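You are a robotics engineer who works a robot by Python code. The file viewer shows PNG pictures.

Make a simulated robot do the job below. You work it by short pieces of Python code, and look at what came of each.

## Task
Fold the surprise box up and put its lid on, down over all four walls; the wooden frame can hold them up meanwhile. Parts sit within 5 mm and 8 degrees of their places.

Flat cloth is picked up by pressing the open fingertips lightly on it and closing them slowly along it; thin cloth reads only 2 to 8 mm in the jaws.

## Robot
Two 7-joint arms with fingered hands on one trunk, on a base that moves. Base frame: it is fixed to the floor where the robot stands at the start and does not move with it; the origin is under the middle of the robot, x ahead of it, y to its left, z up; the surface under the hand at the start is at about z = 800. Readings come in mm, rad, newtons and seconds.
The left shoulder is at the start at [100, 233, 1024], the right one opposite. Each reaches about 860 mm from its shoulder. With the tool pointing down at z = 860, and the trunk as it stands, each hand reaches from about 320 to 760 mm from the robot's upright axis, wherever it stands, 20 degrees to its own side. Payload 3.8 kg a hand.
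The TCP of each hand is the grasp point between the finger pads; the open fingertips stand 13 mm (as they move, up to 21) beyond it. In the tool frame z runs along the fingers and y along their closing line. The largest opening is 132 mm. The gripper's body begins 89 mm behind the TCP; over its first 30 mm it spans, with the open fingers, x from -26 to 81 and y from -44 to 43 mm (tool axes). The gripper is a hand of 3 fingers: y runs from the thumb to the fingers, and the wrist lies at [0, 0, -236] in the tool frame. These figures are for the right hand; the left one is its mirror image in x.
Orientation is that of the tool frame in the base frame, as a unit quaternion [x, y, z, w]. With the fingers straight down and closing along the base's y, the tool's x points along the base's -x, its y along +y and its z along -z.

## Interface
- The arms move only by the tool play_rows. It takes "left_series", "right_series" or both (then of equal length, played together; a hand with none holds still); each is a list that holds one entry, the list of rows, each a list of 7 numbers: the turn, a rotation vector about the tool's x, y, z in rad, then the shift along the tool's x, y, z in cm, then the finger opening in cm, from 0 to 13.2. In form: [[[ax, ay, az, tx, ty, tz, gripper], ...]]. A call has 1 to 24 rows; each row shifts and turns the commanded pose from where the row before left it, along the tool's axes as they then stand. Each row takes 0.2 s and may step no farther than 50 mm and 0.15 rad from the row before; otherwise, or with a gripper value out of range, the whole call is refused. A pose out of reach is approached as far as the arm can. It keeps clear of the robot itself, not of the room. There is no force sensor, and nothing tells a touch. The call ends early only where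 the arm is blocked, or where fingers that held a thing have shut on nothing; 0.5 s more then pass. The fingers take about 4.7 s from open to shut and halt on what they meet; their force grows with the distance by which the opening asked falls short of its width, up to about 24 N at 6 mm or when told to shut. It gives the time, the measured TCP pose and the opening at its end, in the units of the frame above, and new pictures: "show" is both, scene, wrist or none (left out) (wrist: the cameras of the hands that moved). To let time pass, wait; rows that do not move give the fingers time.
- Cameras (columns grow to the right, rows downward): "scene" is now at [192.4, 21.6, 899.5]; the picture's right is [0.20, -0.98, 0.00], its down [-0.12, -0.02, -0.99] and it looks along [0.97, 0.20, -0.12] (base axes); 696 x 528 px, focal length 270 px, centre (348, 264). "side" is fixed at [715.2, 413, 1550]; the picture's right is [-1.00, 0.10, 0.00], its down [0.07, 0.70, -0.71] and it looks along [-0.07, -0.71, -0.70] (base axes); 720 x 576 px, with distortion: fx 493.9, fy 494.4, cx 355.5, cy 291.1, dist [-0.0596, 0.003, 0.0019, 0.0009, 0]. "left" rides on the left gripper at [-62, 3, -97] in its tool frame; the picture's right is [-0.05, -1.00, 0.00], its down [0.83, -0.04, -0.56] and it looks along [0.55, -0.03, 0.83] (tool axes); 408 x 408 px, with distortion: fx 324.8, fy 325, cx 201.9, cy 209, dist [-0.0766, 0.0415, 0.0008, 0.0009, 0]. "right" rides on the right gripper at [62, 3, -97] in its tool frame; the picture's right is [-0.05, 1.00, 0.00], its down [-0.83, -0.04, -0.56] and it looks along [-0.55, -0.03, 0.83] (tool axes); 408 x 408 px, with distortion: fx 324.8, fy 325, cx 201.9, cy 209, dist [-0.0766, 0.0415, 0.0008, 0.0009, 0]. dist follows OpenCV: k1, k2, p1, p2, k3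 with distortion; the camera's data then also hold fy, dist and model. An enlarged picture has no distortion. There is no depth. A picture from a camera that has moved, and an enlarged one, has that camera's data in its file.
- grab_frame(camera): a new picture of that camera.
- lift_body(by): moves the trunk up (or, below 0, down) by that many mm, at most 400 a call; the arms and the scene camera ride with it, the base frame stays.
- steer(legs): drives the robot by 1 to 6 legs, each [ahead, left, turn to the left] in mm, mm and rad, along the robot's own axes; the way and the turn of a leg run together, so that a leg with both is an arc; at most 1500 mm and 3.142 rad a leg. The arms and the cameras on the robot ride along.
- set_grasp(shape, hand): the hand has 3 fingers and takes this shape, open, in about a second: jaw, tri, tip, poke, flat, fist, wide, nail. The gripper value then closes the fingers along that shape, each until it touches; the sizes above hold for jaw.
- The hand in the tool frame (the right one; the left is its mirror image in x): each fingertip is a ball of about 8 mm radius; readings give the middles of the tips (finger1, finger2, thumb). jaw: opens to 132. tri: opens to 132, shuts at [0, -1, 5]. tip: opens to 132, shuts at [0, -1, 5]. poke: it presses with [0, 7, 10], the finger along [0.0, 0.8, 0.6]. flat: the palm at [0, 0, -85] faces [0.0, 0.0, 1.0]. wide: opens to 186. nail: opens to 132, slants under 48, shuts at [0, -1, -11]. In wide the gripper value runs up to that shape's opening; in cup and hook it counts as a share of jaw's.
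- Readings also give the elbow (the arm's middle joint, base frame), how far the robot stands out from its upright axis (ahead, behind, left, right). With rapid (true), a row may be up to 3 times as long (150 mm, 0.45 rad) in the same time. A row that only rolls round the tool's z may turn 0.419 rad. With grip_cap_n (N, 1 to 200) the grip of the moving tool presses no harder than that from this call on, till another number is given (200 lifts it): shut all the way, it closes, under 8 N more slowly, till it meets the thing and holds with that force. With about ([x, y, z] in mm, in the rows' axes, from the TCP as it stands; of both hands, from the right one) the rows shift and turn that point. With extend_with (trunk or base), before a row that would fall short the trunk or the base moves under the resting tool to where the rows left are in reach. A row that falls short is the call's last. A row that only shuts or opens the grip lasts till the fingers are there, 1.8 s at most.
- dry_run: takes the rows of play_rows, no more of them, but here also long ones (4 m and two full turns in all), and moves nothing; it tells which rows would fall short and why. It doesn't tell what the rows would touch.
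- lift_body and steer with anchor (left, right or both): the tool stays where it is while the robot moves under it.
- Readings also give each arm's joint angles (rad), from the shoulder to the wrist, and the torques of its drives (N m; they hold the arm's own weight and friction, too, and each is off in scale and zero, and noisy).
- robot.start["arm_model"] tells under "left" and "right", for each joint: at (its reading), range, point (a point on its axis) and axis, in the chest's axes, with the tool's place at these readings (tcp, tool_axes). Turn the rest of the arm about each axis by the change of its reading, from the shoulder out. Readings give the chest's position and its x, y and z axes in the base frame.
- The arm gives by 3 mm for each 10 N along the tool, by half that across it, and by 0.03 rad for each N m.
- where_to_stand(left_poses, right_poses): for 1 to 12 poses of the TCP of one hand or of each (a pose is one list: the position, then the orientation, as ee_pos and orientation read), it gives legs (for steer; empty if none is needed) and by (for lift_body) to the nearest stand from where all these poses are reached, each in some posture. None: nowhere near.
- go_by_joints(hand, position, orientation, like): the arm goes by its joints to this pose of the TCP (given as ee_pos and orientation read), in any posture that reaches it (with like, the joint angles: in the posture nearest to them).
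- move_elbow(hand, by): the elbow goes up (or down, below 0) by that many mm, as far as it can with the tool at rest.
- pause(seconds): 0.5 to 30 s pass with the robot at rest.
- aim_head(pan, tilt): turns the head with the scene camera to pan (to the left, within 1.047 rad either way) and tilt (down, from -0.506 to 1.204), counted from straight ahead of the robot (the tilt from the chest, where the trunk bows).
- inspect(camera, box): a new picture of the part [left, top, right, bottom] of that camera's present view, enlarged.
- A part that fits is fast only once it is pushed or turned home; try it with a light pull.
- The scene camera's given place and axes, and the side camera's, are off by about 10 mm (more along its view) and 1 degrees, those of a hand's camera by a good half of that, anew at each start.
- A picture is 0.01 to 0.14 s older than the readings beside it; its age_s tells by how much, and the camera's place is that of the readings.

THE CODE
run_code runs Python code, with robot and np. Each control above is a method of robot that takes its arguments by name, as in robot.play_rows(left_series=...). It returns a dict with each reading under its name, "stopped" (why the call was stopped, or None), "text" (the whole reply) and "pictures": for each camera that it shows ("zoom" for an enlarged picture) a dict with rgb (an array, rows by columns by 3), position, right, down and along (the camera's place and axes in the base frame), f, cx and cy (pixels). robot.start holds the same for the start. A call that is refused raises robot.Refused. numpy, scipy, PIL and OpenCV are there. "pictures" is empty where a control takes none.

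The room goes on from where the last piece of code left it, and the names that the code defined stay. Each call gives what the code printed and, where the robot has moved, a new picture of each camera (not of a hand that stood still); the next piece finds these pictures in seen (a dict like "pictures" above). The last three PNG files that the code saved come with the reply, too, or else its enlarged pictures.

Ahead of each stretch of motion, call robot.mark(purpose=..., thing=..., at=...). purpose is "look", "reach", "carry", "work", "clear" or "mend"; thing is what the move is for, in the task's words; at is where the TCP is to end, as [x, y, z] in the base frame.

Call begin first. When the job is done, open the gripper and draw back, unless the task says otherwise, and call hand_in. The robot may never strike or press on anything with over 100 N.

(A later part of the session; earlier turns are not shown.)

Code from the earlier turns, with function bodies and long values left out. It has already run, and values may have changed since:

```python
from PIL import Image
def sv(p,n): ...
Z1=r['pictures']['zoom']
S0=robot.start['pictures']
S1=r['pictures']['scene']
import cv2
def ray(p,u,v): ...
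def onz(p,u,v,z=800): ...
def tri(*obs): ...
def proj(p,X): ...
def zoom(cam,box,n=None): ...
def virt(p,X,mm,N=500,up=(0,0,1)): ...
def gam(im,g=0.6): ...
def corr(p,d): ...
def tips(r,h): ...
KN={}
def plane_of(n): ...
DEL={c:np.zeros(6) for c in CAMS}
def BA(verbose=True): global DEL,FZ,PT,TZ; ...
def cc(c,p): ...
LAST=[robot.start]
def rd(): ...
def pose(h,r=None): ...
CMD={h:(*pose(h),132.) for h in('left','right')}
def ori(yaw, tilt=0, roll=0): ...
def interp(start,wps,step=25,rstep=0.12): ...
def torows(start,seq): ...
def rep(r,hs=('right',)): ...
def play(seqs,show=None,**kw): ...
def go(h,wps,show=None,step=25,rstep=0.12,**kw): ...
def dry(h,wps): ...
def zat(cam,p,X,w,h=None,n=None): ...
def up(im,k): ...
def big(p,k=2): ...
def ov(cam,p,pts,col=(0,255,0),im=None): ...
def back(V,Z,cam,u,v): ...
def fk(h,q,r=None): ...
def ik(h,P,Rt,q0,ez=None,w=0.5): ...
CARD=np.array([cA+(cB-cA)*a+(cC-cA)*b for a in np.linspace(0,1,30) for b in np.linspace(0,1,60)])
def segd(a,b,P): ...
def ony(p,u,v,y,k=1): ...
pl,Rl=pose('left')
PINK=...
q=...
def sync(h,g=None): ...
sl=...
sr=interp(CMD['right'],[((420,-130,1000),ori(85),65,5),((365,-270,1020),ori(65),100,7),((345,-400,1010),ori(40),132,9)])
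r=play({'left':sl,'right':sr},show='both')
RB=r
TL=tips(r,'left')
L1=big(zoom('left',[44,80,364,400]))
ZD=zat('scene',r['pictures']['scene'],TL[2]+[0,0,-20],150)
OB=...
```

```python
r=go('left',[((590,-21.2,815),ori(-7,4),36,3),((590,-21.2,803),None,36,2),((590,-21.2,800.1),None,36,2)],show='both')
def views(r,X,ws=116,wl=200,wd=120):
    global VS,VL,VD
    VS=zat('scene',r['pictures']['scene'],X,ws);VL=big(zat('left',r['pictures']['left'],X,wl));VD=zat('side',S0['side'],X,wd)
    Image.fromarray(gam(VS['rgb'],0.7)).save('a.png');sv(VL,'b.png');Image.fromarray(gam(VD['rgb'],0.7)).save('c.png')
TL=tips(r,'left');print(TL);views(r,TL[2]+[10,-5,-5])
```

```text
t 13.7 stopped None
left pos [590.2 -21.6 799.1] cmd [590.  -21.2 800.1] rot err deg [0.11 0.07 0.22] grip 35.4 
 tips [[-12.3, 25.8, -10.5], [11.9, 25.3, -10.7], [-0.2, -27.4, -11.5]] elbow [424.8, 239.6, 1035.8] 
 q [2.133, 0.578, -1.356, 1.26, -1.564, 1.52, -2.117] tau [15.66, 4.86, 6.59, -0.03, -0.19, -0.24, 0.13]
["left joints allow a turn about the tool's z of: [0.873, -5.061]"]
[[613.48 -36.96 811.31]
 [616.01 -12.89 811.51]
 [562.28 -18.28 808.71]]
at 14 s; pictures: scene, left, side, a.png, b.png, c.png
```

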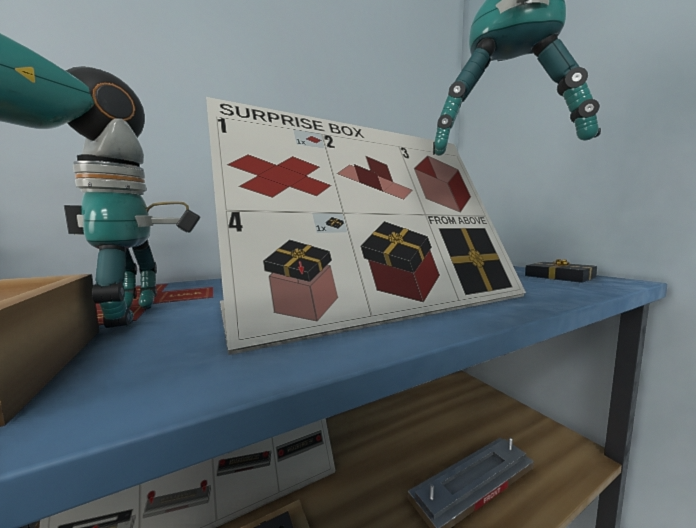

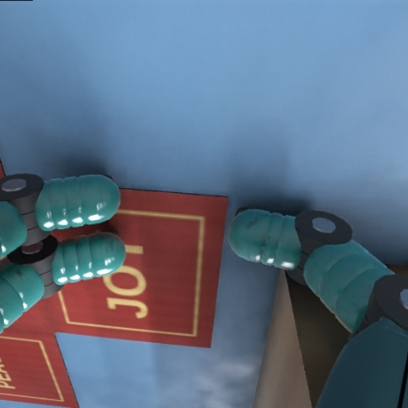

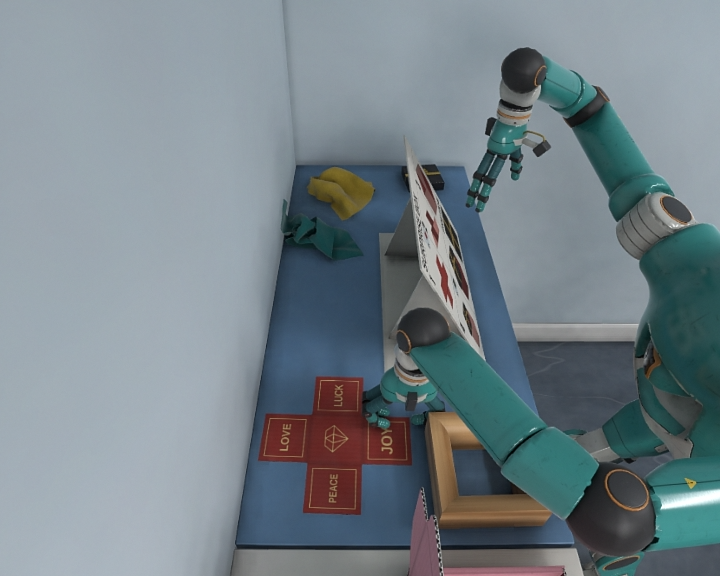

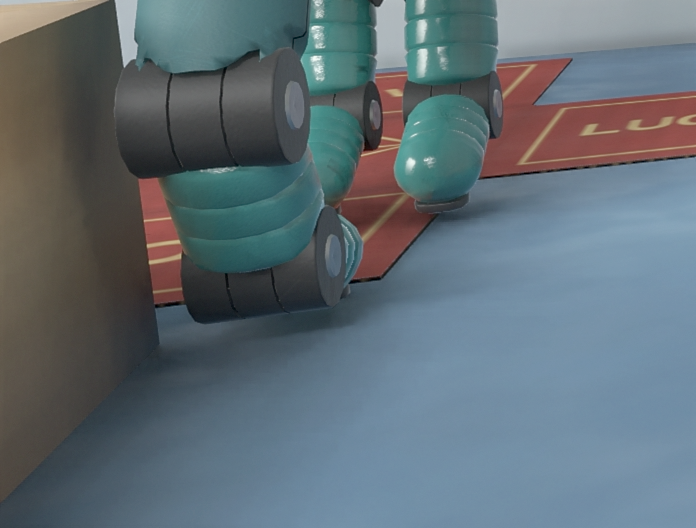

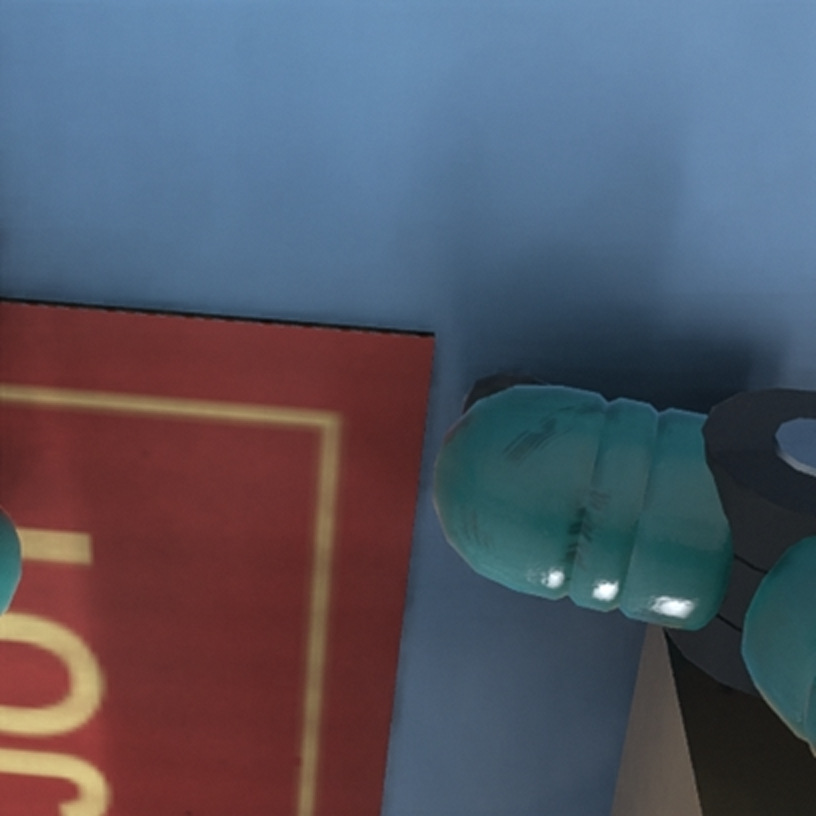

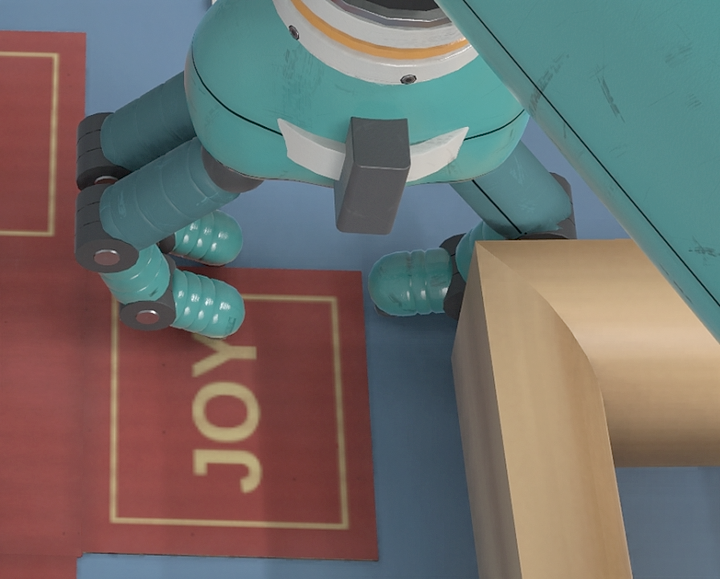

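```python
RC=r
def toolview(p,r,Xt,mm=30,N=450,h='left'):
    P,R=pose(h,r);return virt(cc(h,p),P+R.apply(Xt),mm,N,up=R.apply([0,0,-1]))
def camview(p,x0,y0,span,N=450):
    u,v=np.meshgrid(np.arange(N),np.arange(N));x=x0+(u-N/2)*span/N;y=y0+(v-N/2)*span/N
    return cv2.remap(p['rgb'],(p['cx']+p['f']*x).astype(np.float32),(p['cy']+p['f']*y).astype(np.float32),cv2.INTER_CUBIC)
a=camview(L1,0.16,0.07,0.3,700);b=camview(VL,0.16,0.07,0.3,700)
im=gam(np.hstack([a,b]),0.7).copy()
for y in range(100,700,100): im[y,::4]=255
for x in range(100,1400,100): im[::4,x]=255
Image.fromarray(im).save('a.png')
print(tri((cc('left',VL),434,336),(cc('scene',VS),382,277)),tri((cc('left',VL),434,336),(cc('side',VD),361,272)))
print('nail',tri((cc('left',VL),495,371),(cc('scene',VS),349,296)))
print('finger nail',[ony(cc('scene',VS),u,v,x,0) for u,v,x in[(415,211,609),(442,214,609),(465,208,613)]])
V=virt(cc('scene',VS),[563,-24,801],25,750);Image.fromarray(gam(V['rgb'],0.6)).save('b.png')
```

```text
(array([569.62, -28.6 , 800.38]), [0.0, 0.0]) (array([570.08, -28.89, 800.73]), [0.5, 0.5])
nail (array([564.26, -23.87, 798.98]), [0.0, 0.0])
finger nail [array([609.  , -31.6 , 803.83]), array([609.  , -36.23, 802.36]), array([613.  , -40.13, 802.1 ])]
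at 14 s; pictures: a.png, b.png
```

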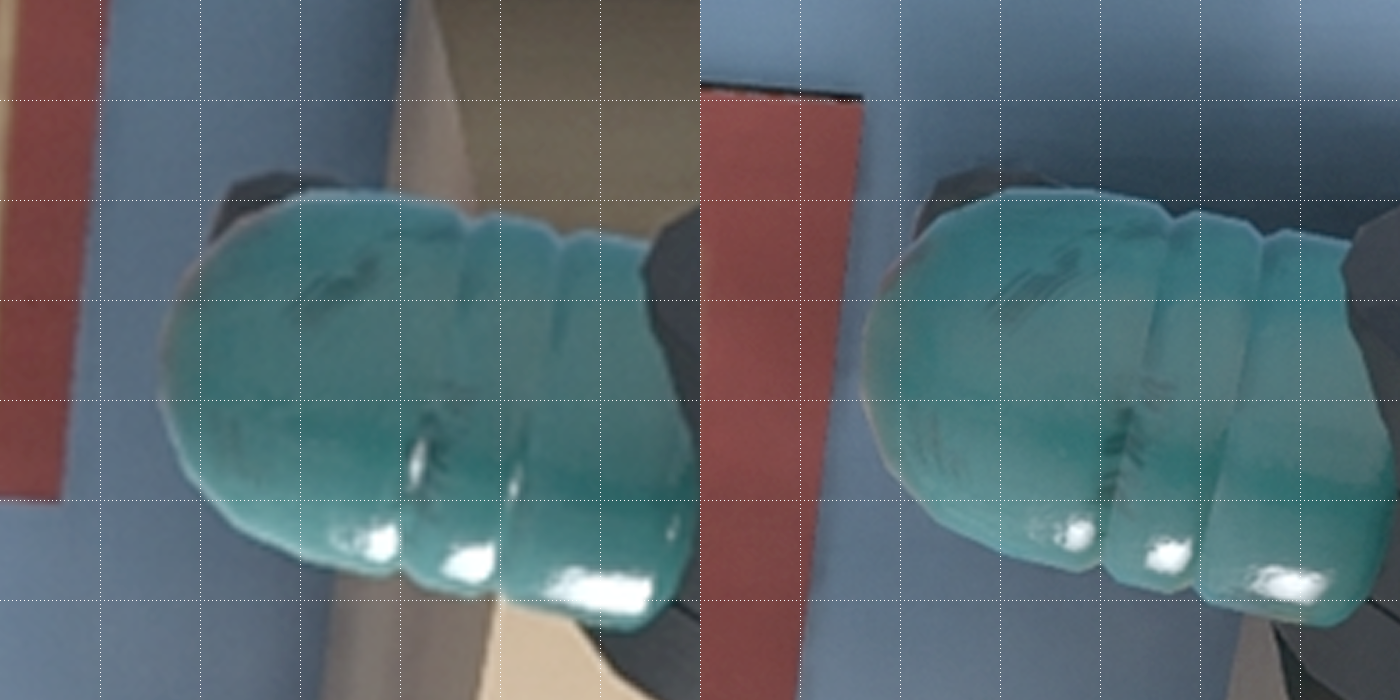

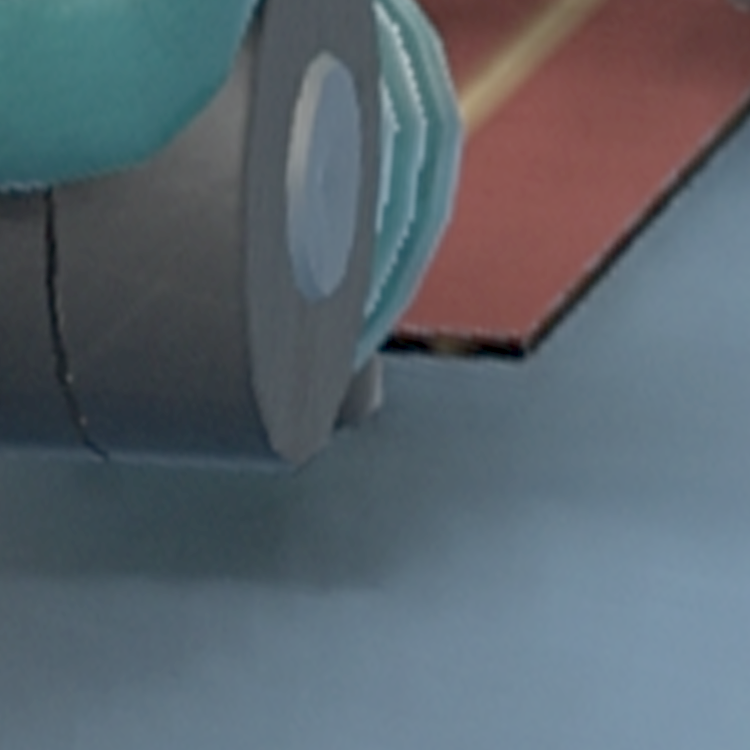

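```python
U=np.array([np.cos(np.radians(-6.5)),np.sin(np.radians(-6.5)),0]);W=np.array([-U[1],U[0],0]);EZ=np.array([0,0,1.])
robot.mark(purpose='work',thing='surprise box (catch and raise its near wall with the thumb nail)',at=[615,-24,799])
r=go('left',[(CMD['left'][0]+U*16-EZ*0.3,None,36,5)],show='both')
TL=tips(r,'left');print(TL);views(r,TL[2]+[10,-5,-5])
VD=zoom('side',[235,365,425,520],'c.png')
```

```text
t 15.0 stopped None
left pos [606.9 -23.7 799.7] cmd [605.9  -23.01 799.8 ] rot err deg [ 0.18 -0.01  0.06] grip 36.3 
 tips [[-12.3, 25.8, -10.5], [11.9, 25.3, -10.7], [0.5, -28.1, -11.5]] elbow [422.9, 228.0, 1034.7] 
 q [2.14, 0.538, -1.356, 1.148, -1.562, 1.522, -2.187] tau [17.02, 4.45, 6.58, -0.14, -0.18, -0.2, 0.08]
["left joints allow a turn about the tool's z of: [0.698, -5.236]"]
[[630.24 -38.98 811.9 ]
 [632.71 -14.9  812.06]
 [578.38 -19.66 809.3 ]]
at 15 s; pictures: scene, left, side, a.png, b.png, c.png
```

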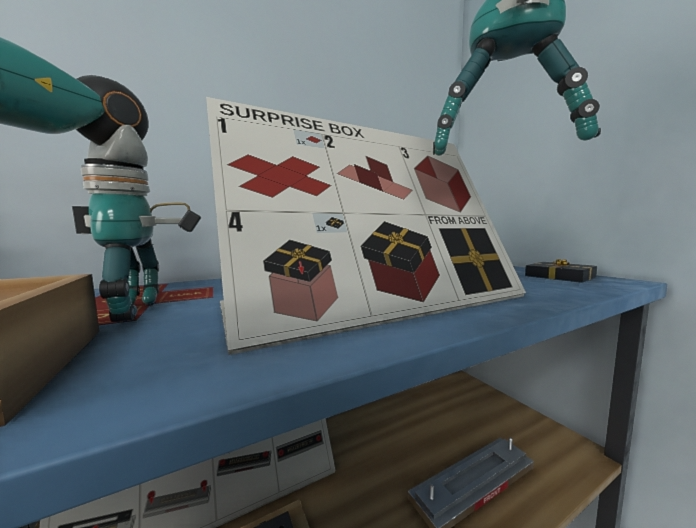

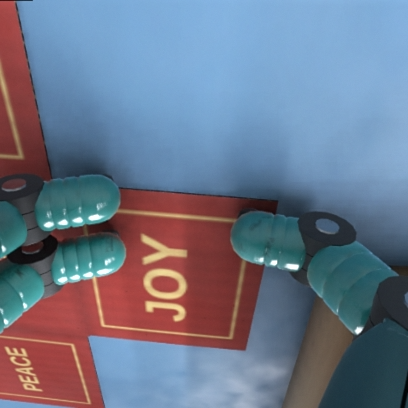

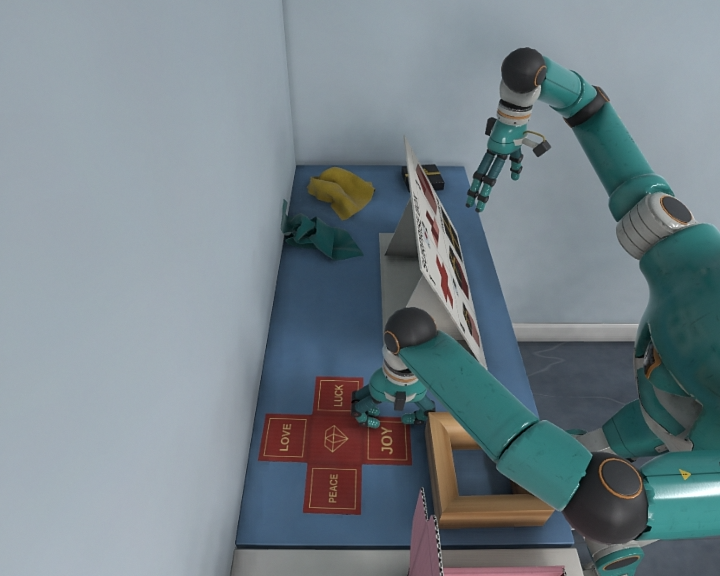

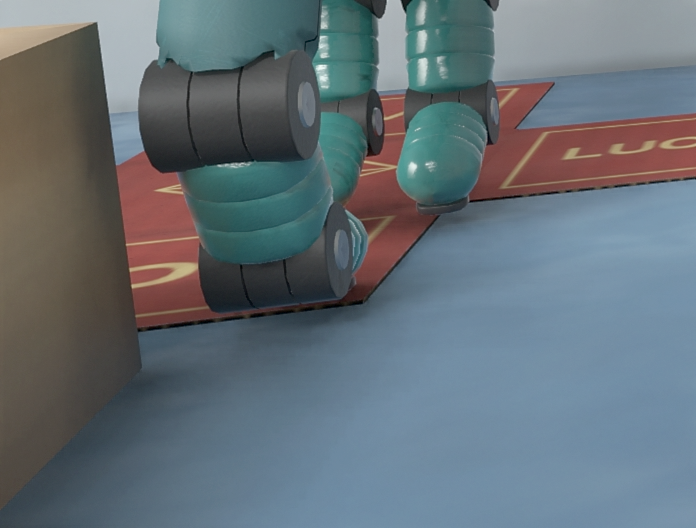

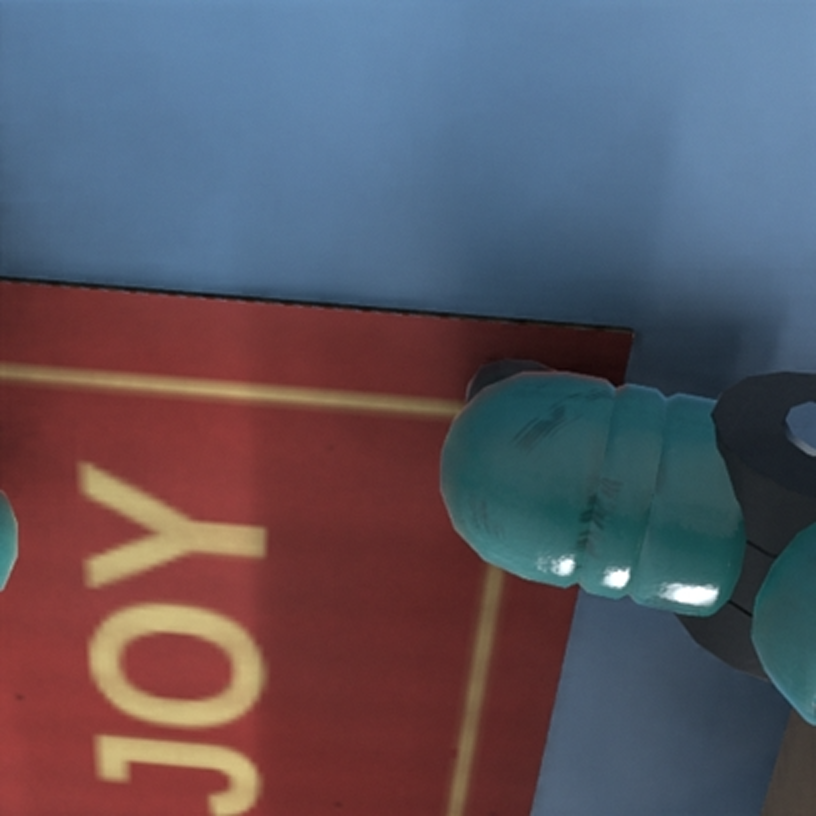

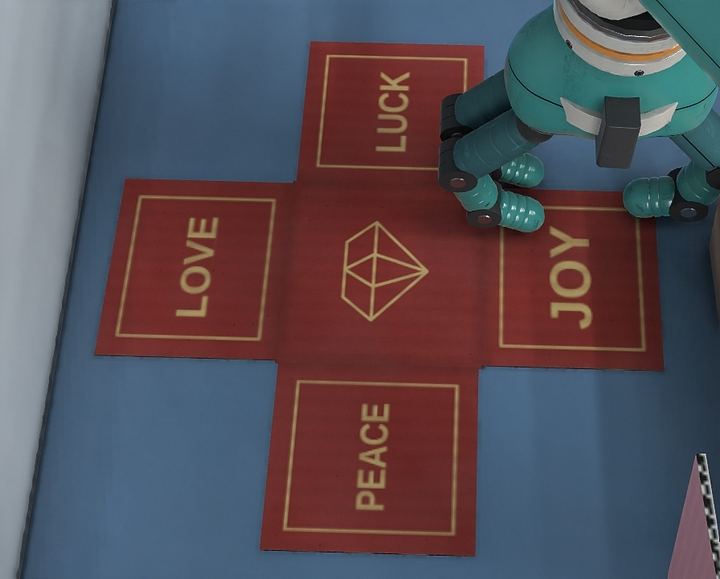

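```python
robot.mark(purpose='mend',thing='surprise box (set the nail before its edge again)',at=[597,-22,812])
r=go('left',[((604,-22.8,808),None,36,1),((598,-22.2,814),ori(-7,6),53,3)],show='both')
TL=tips(r,'left');print(TL);views(r,TL[2]+[10,-5,-5],wd=100)
```

```text
t 16.3 stopped None
left pos [598.7 -23.5 813.2] cmd [598.  -22.2 814. ] rot err deg [0.08 0.11 0.23] grip 52.4 
 tips [[-12.2, 34.8, -7.3], [12.6, 34.2, -7.3], [0.7, -35.6, -7.9]] elbow [422.3, 238.4, 1043.2] 
 q [2.155, 0.578, -1.353, 1.25, -1.58, 1.518, -2.122] tau [16.52, 5.04, 7.1, -0.01, -0.12, -0.12, 0.14]
["left joints allow a turn about the tool's z of: [0.873, -5.061]"]
[[630.76 -39.88 824.02]
 [633.28 -15.21 824.02]
 [562.85 -18.26 817.39]]
at 16 s; pictures: scene, left, side, a.png, b.png, c.png
```

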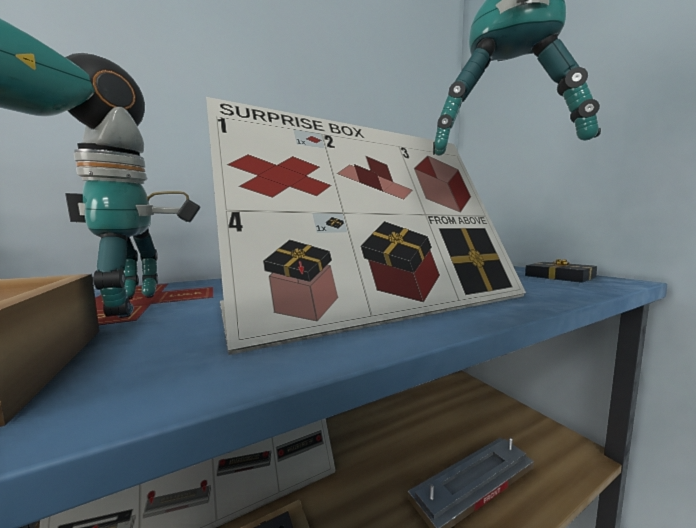

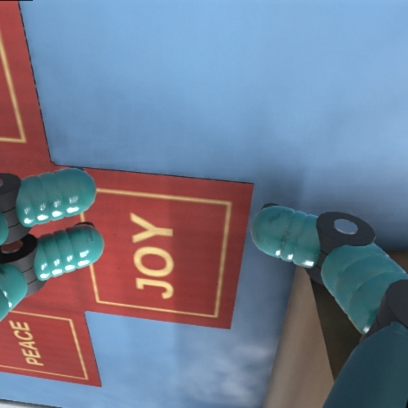

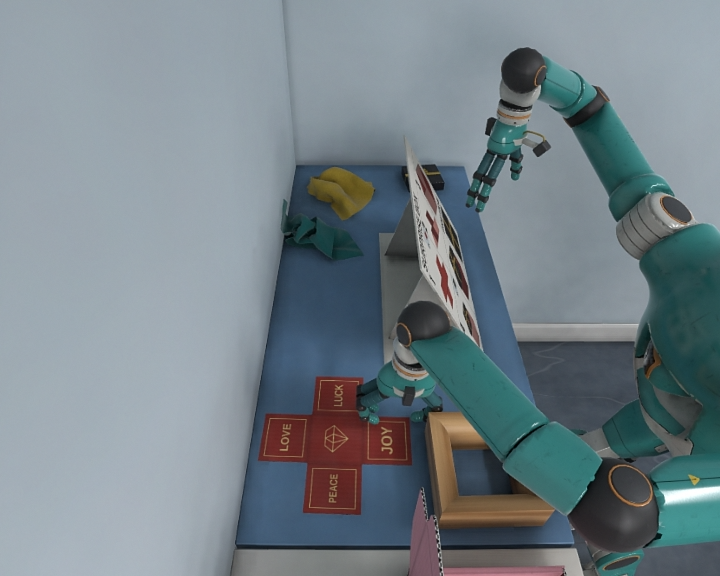

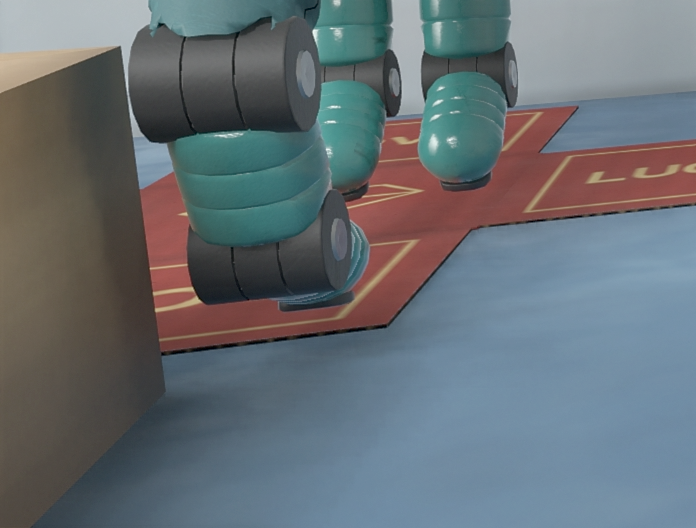

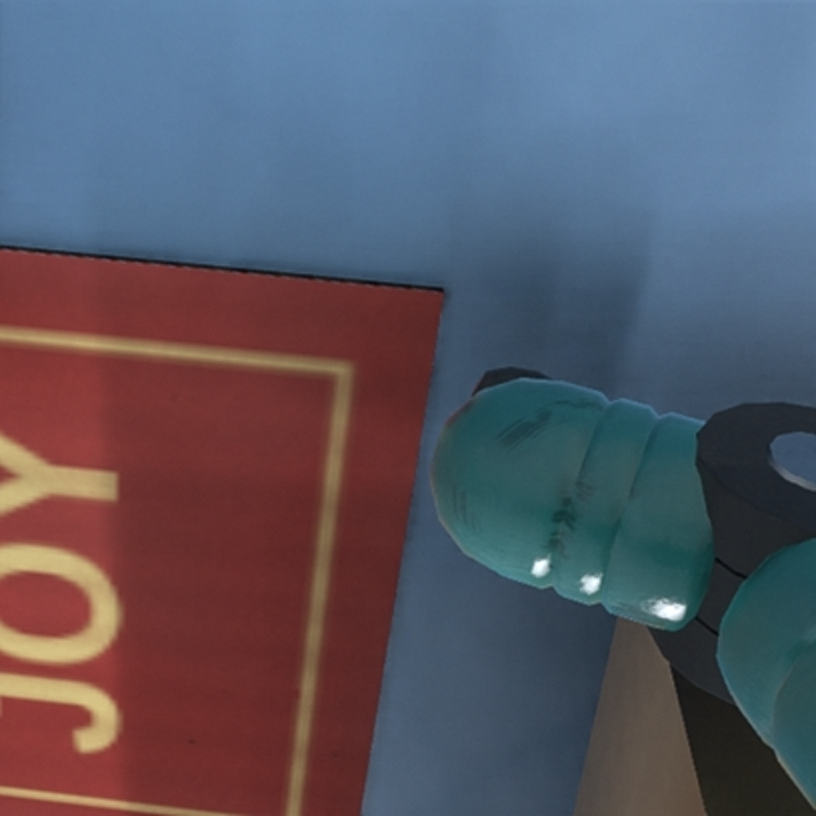

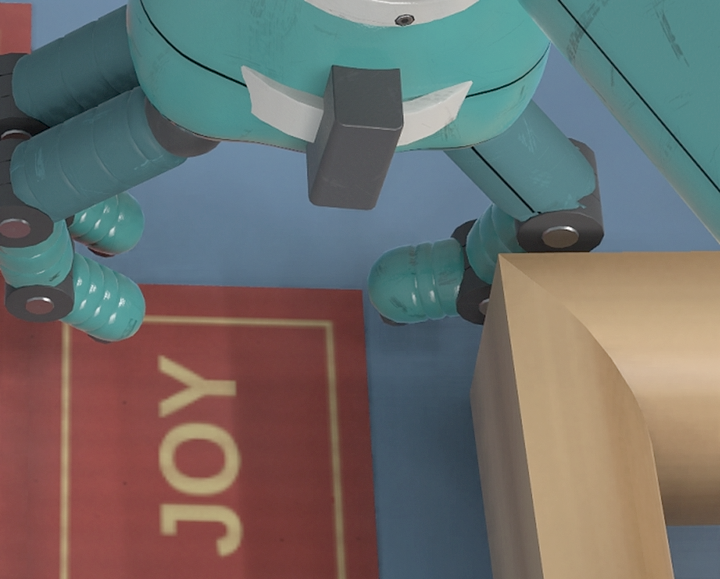

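```python
RD=r
def intool(p,r,u,v,x=0,h='left',cam=None):
    P,R=pose(h,r);o,d=ray(cc(cam or h,p),u,v);o=R.inv().apply(o-P);d=R.inv().apply(d);return o+d*(x-o[0])/d[0]
k0=intool(L1,RB,707,367,-10.3);b0=intool(L1,RB,535,396);print(k0,b0,np.degrees(np.arctan2(b0[2]-k0[2],b0[1]-k0[1])))
k1=intool(r['pictures']['left'],r,347,227,-10.3);b1=intool(VL,r,537,484);print(k1,b1,np.degrees(np.arctan2(b1[2]-k1[2],b1[1]-k1[1])))
print('nail corner',tri((cc('left',VL),492,370),(cc('scene',VS),353,303)),[ony(cc('scene',VS),u,v,x,0) for u,v,x in[(282,311,566),(350,304,565),(282,311,560),(340,305,559)]])
print('card',onz(cc('left',VL),444,293,TZ+.8),onz(cc('left',VL),362,814,TZ+.8))
```

```text
[-10.3  -46.41 -18.14] [  0.   -27.   -12.14] 17.200638394499794
[-10.3  -55.75 -18.31] [  0.   -36.98  -8.44] 27.749018129767098
nail corner (array([564.73, -24.02, 806.92]), [0.1, 0.1]) [array([566.  , -13.4 , 806.96]), array([565.  , -23.6 , 806.69]), array([560.  , -14.22, 808.42]), array([559.  , -22.79, 808.23])]
card [569.01 -28.74 800.63] [578.27  46.52 800.63]
at 16 s; pictures: none, as the robot has not moved
```

```python
robot.mark(purpose='work',thing='surprise box (catch and raise its near wall with the thumb nail)',at=[622,-25,804])
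P0=np.array([596.5,-22,803.4])
r=go('left',[(P0+[0,0,3],ori(-7,5),53,2),(P0,None,53,2),(P0+U*10,None,53,5)],show='both')
TL=tips(r,'left');print(TL);views(r,TL[2]+[10,-5,-5]);RE=r
print(intool(r['pictures']['left'],r,347,227,-10.3))
VD=zoom('side',[235,365,425,520],'c.png')
```

```text
t 18.4 stopped None
left pos [607.5 -24.6 803. ] cmd [606.44 -23.13 803.4 ] rot err deg [ 0.03 -0.27  0.13] grip 53.1 
 tips [[-12.2, 34.8, -7.3], [12.6, 34.2, -7.3], [0.5, -35.7, -9.7]] elbow [423.7, 227.0, 1040.7] 
 q [2.143, 0.546, -1.353, 1.169, -1.573, 1.515, -2.175] tau [14.75, 3.62, 5.2, -0.68, -0.5, -0.32, 0.03]
["left joints allow a turn about the tool's z of: [0.698, -5.061]"]
[[639.76 -40.9  813.34]
 [642.25 -16.22 813.18]
 [571.44 -19.54 809.57]]
[-10.3  -54.58 -19.97]
at 18 s; pictures: scene, left, side, a.png, b.png, c.png
```

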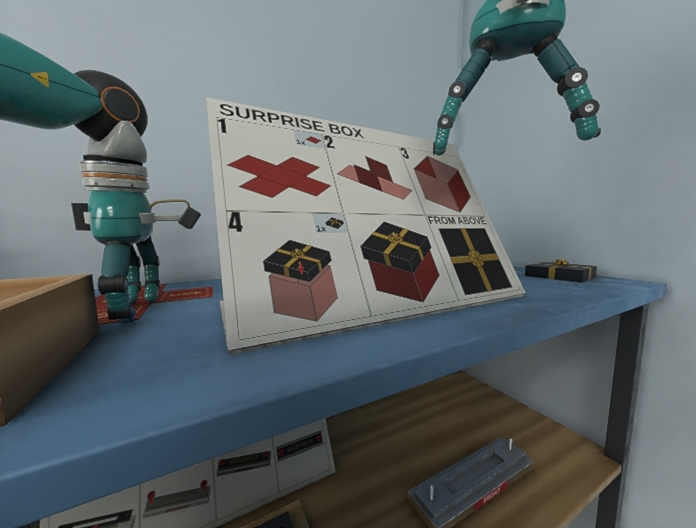

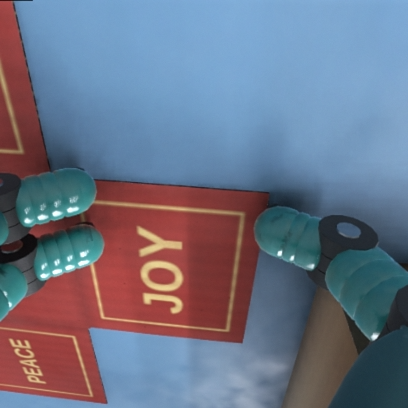

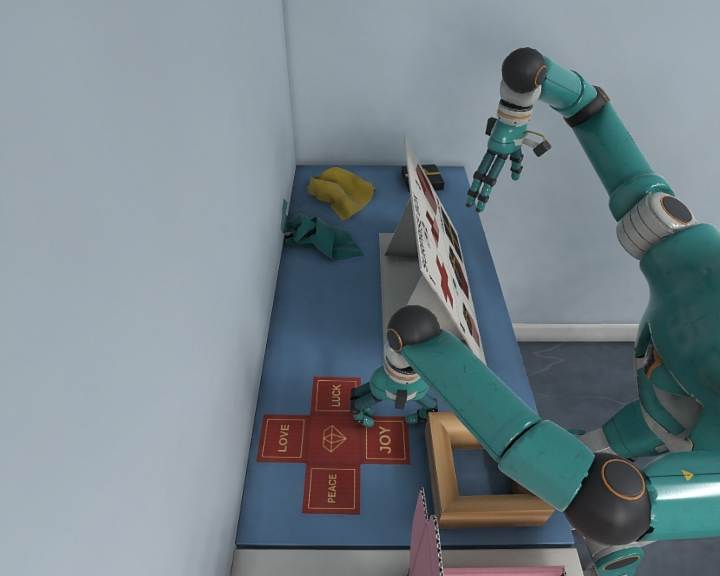

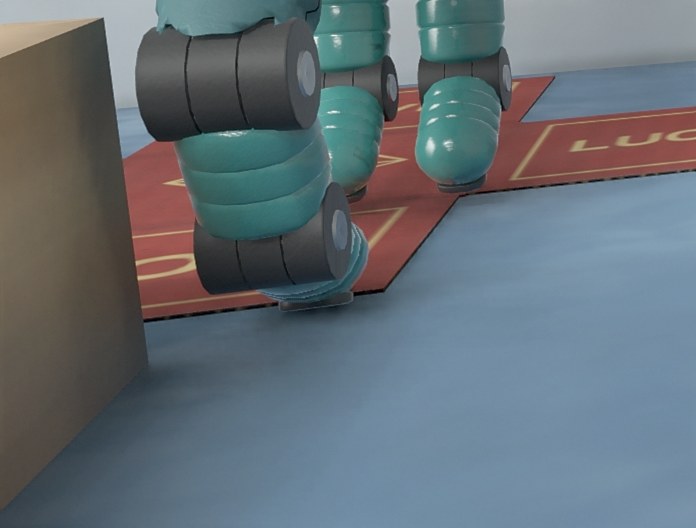

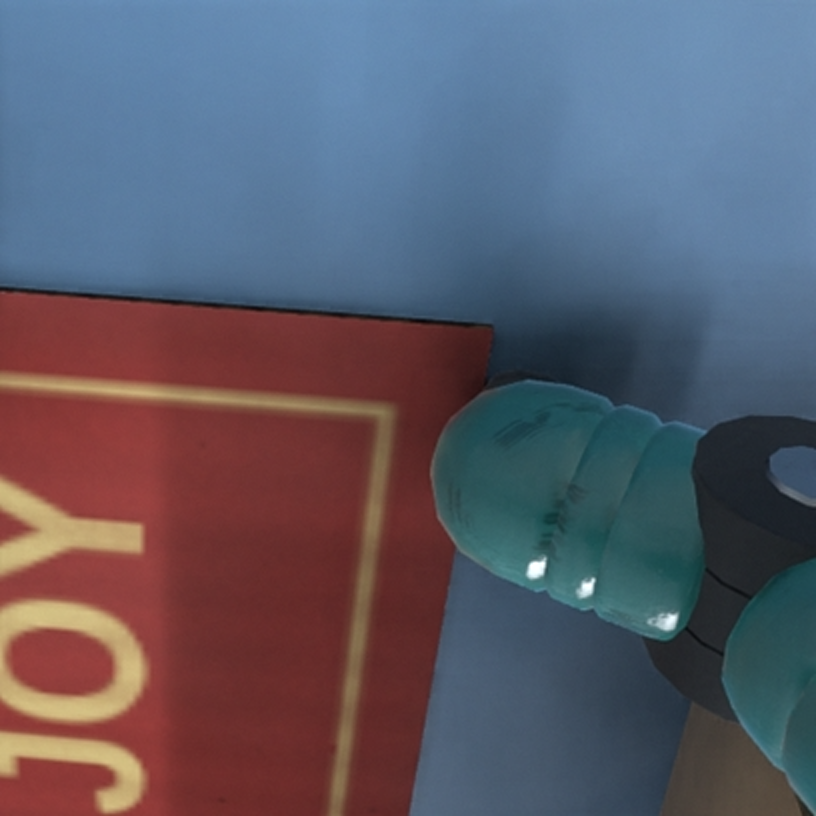

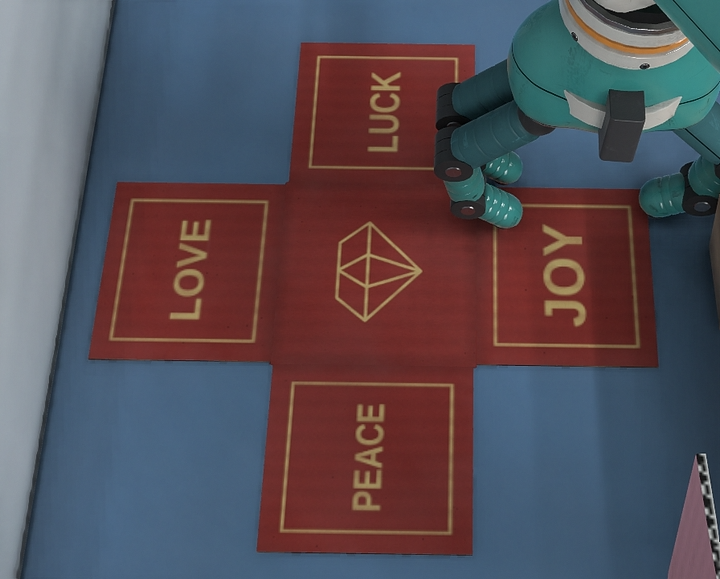

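```python
sD=cc('side',VD)
print([onz(sD,*c,TZ+.8) for c in[(117,182),(89,359),(659,367),(77,182),(50,359)]])
d=np.array([np.cos(np.radians(0)),np.sin(np.radians(0)),0])
r=go('left',[(CMD['left'][0]+d*15,None,53,6)],show='both')
TL=tips(r,'left');print(TL);views(r,TL[2]+[10,-5,-5]);RF=r
VD=zoom('side',[235,365,425,520],'c.png');VW=zoom('side',[225,395,325,475],'a.png')
```

```text
[array([822.31, -58.88, 800.63]), array([831.39,  28.78, 800.63]), array([583.14,  56.24, 800.63]), array([841.13, -60.67, 800.63]), array([848.4 ,  27.16, 800.63])]
t 20.0 stopped None
left pos [622.  -23.3 805. ] cmd [621.44 -23.13 803.4 ] rot err deg [ 0.04 -0.11  0.14] grip 53.5 
 tips [[-12.2, 34.8, -7.3], [12.6, 34.2, -7.3], [-0.1, -34.5, -8.0]] elbow [423.0, 218.6, 1036.7] 
 q [2.149, 0.517, -1.353, 1.079, -1.573, 1.517, -2.234] tau [15.75, 4.37, 5.66, -0.5, -0.42, -0.43, 0.08]
["left joints allow a turn about the tool's z of: [0.698, -5.236]"]
[[654.26 -39.62 815.3 ]
 [656.75 -14.94 815.21]
 [587.2  -19.03 809.99]]
at 20 s; pictures: scene, left, side, b.png, c.png, a.png
```

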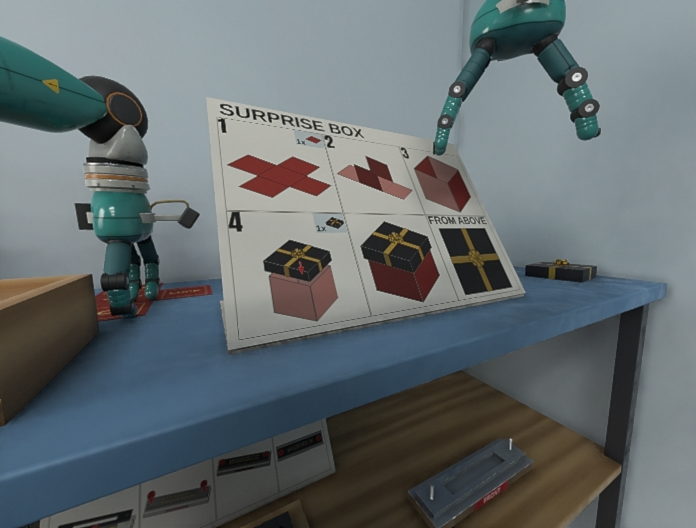

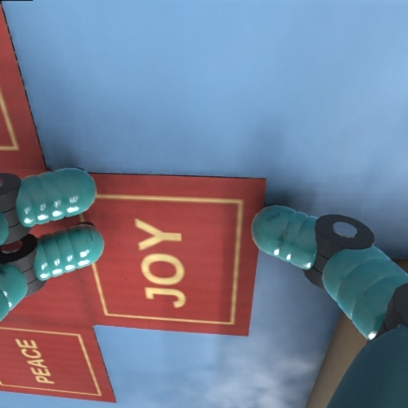

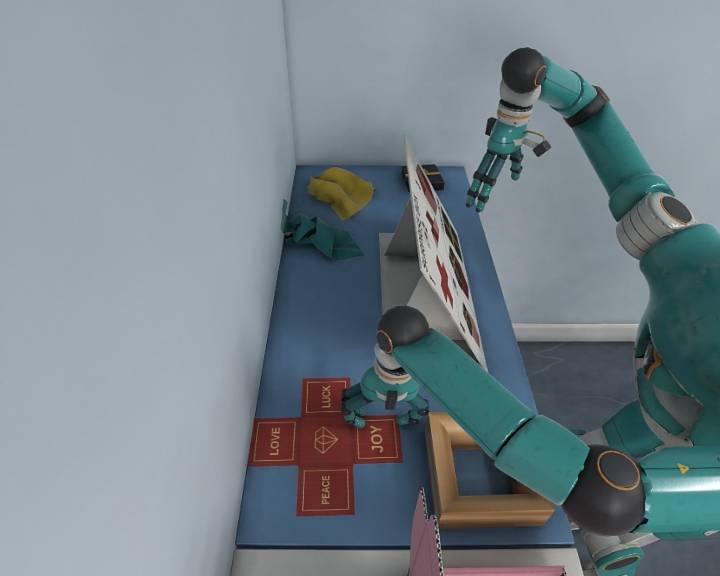

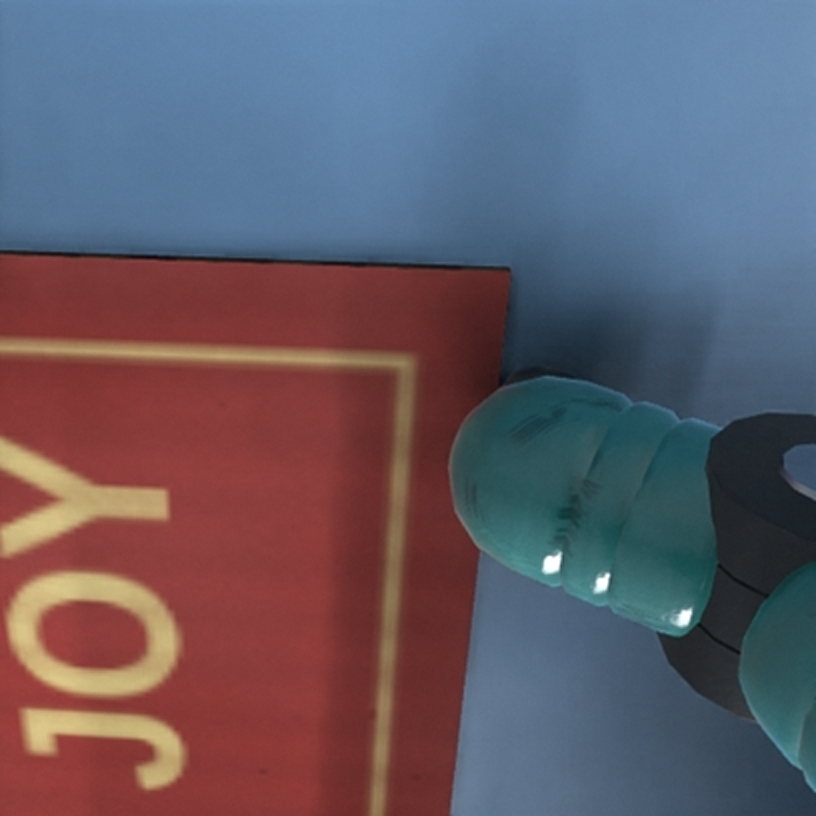

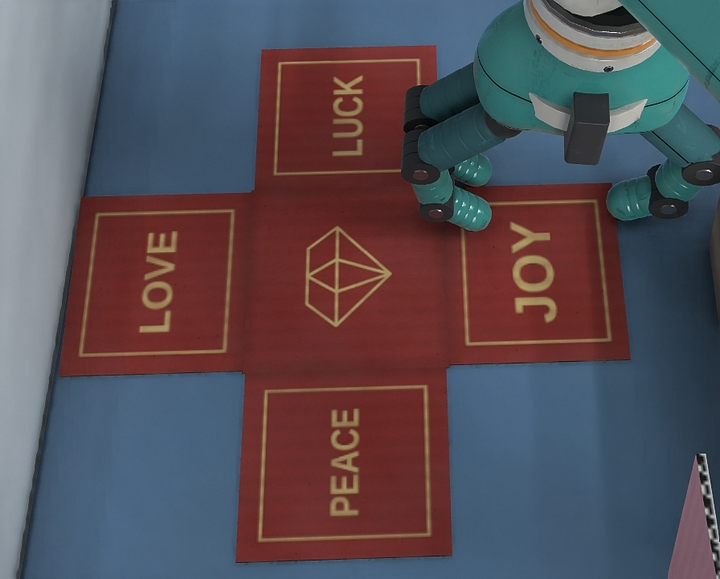

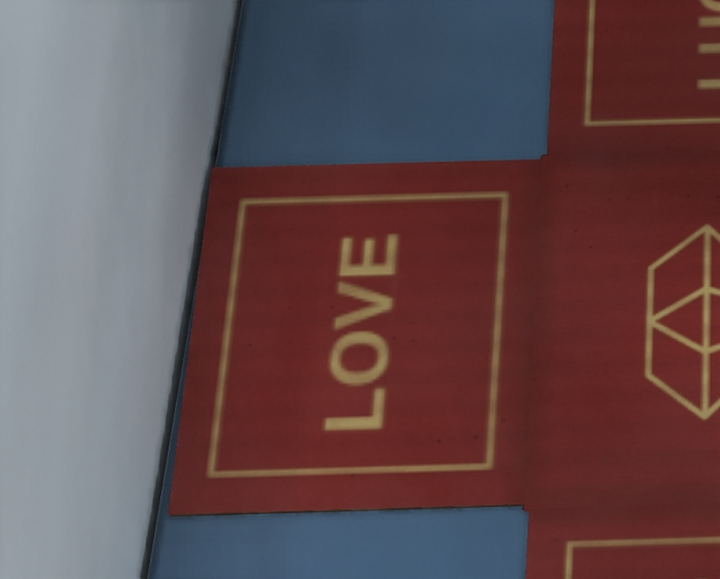

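```python
ZW=zoom('side',[240,95,360,191]);Image.fromarray(gam(ZW['rgb'],1)).save('a.png')
ZW2=zoom('right',[150,330,260,408]);sv(big(ZW2),'b.png')
ZW3=zoom('scene',[420,10,520,150],'c.png')
print([onz(cc('side',VW),*c,TZ+.8) for c in[(212,168),(169,515),(205,168),(152,515)]])
print([onz(cc('side',VD),*c,TZ+.8) for c in[(630,359),(449,364),(244,373),(254,190)]])
```

```text
[array([838.83, -52.47, 800.63]), array([844.09,  35.5 , 800.63]), array([840.52, -52.63, 800.63]), array([847.9 ,  35.14, 800.63])]
[array([595.16,  51.39, 800.63]), array([674.47,  46.11, 800.63]), array([763.86,  41.7 , 800.63]), array([757.88, -48.43, 800.63])]
at 20 s; pictures: a.png, b.png, c.png
```

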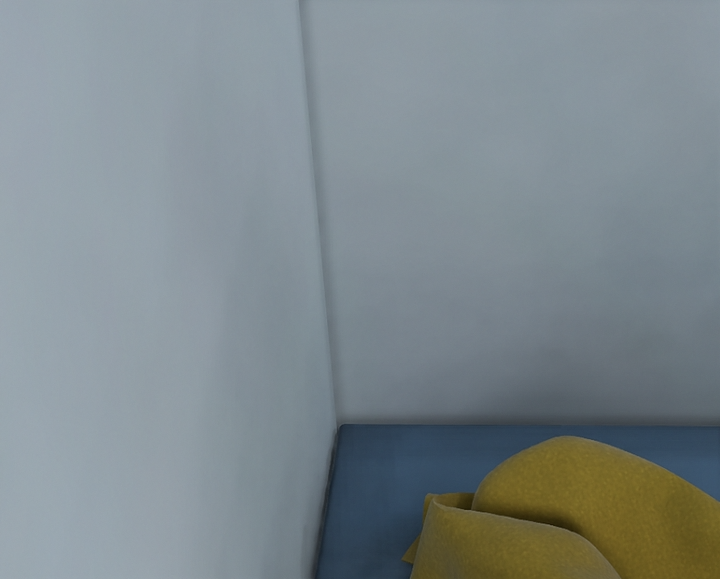

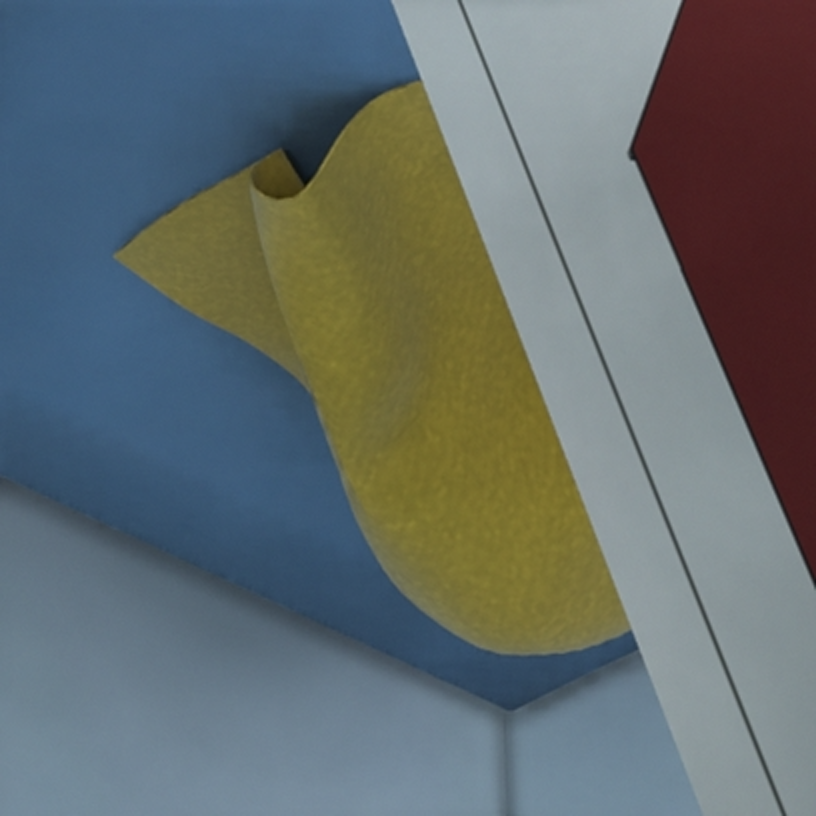

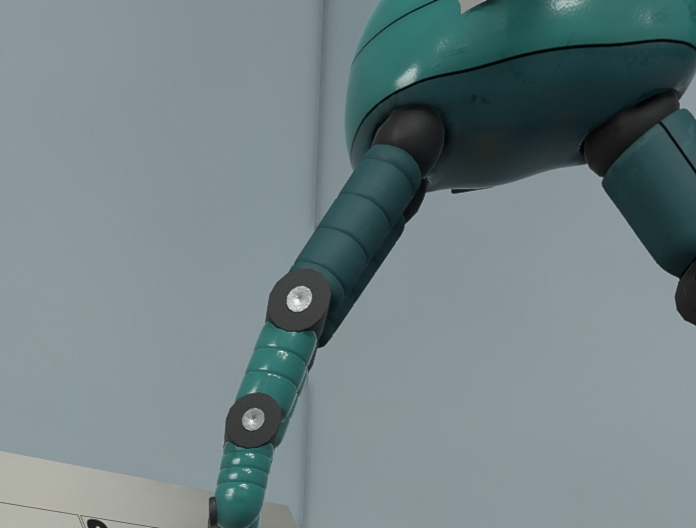

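```python
sync('left')
d=np.array([np.cos(np.radians(-3)),np.sin(np.radians(-3)),0])
P0=CMD['left'][0]
r=go('left',[(P0+d*1-EZ*1.0,None,53,1),(P0+d*6-EZ*1.0,None,53,3)],show='both')
TL=tips(r,'left');print(TL);views(r,TL[2]+[10,-5,-5]);RG=r
VD=zoom('side',[235,365,425,520],'c.png');VW=zoom('side',[225,395,325,475],'a.png')
```

```text
t 21.1 stopped None
left pos [625.9 -24.2 803.4] cmd [627.99 -23.61 804.  ] rot err deg [ 0.16 -0.01 -0.  ] grip 53.5 
 tips [[-12.2, 34.8, -7.3], [12.6, 34.2, -7.3], [0.3, -37.0, -8.4]] elbow [424.2, 213.8, 1036.8] 
 q [2.15, 0.499, -1.353, 1.037, -1.571, 1.518, -2.26] tau [15.36, 3.74, 5.06, -0.65, -0.56, -1.07, 0.07]
["left joints allow a turn about the tool's z of: [0.698, -5.236]"]
[[658.19 -40.52 813.61]
 [660.68 -15.84 813.51]
 [588.66 -19.22 808.67]]
at 21 s; pictures: scene, left, side, b.png, c.png, a.png
```

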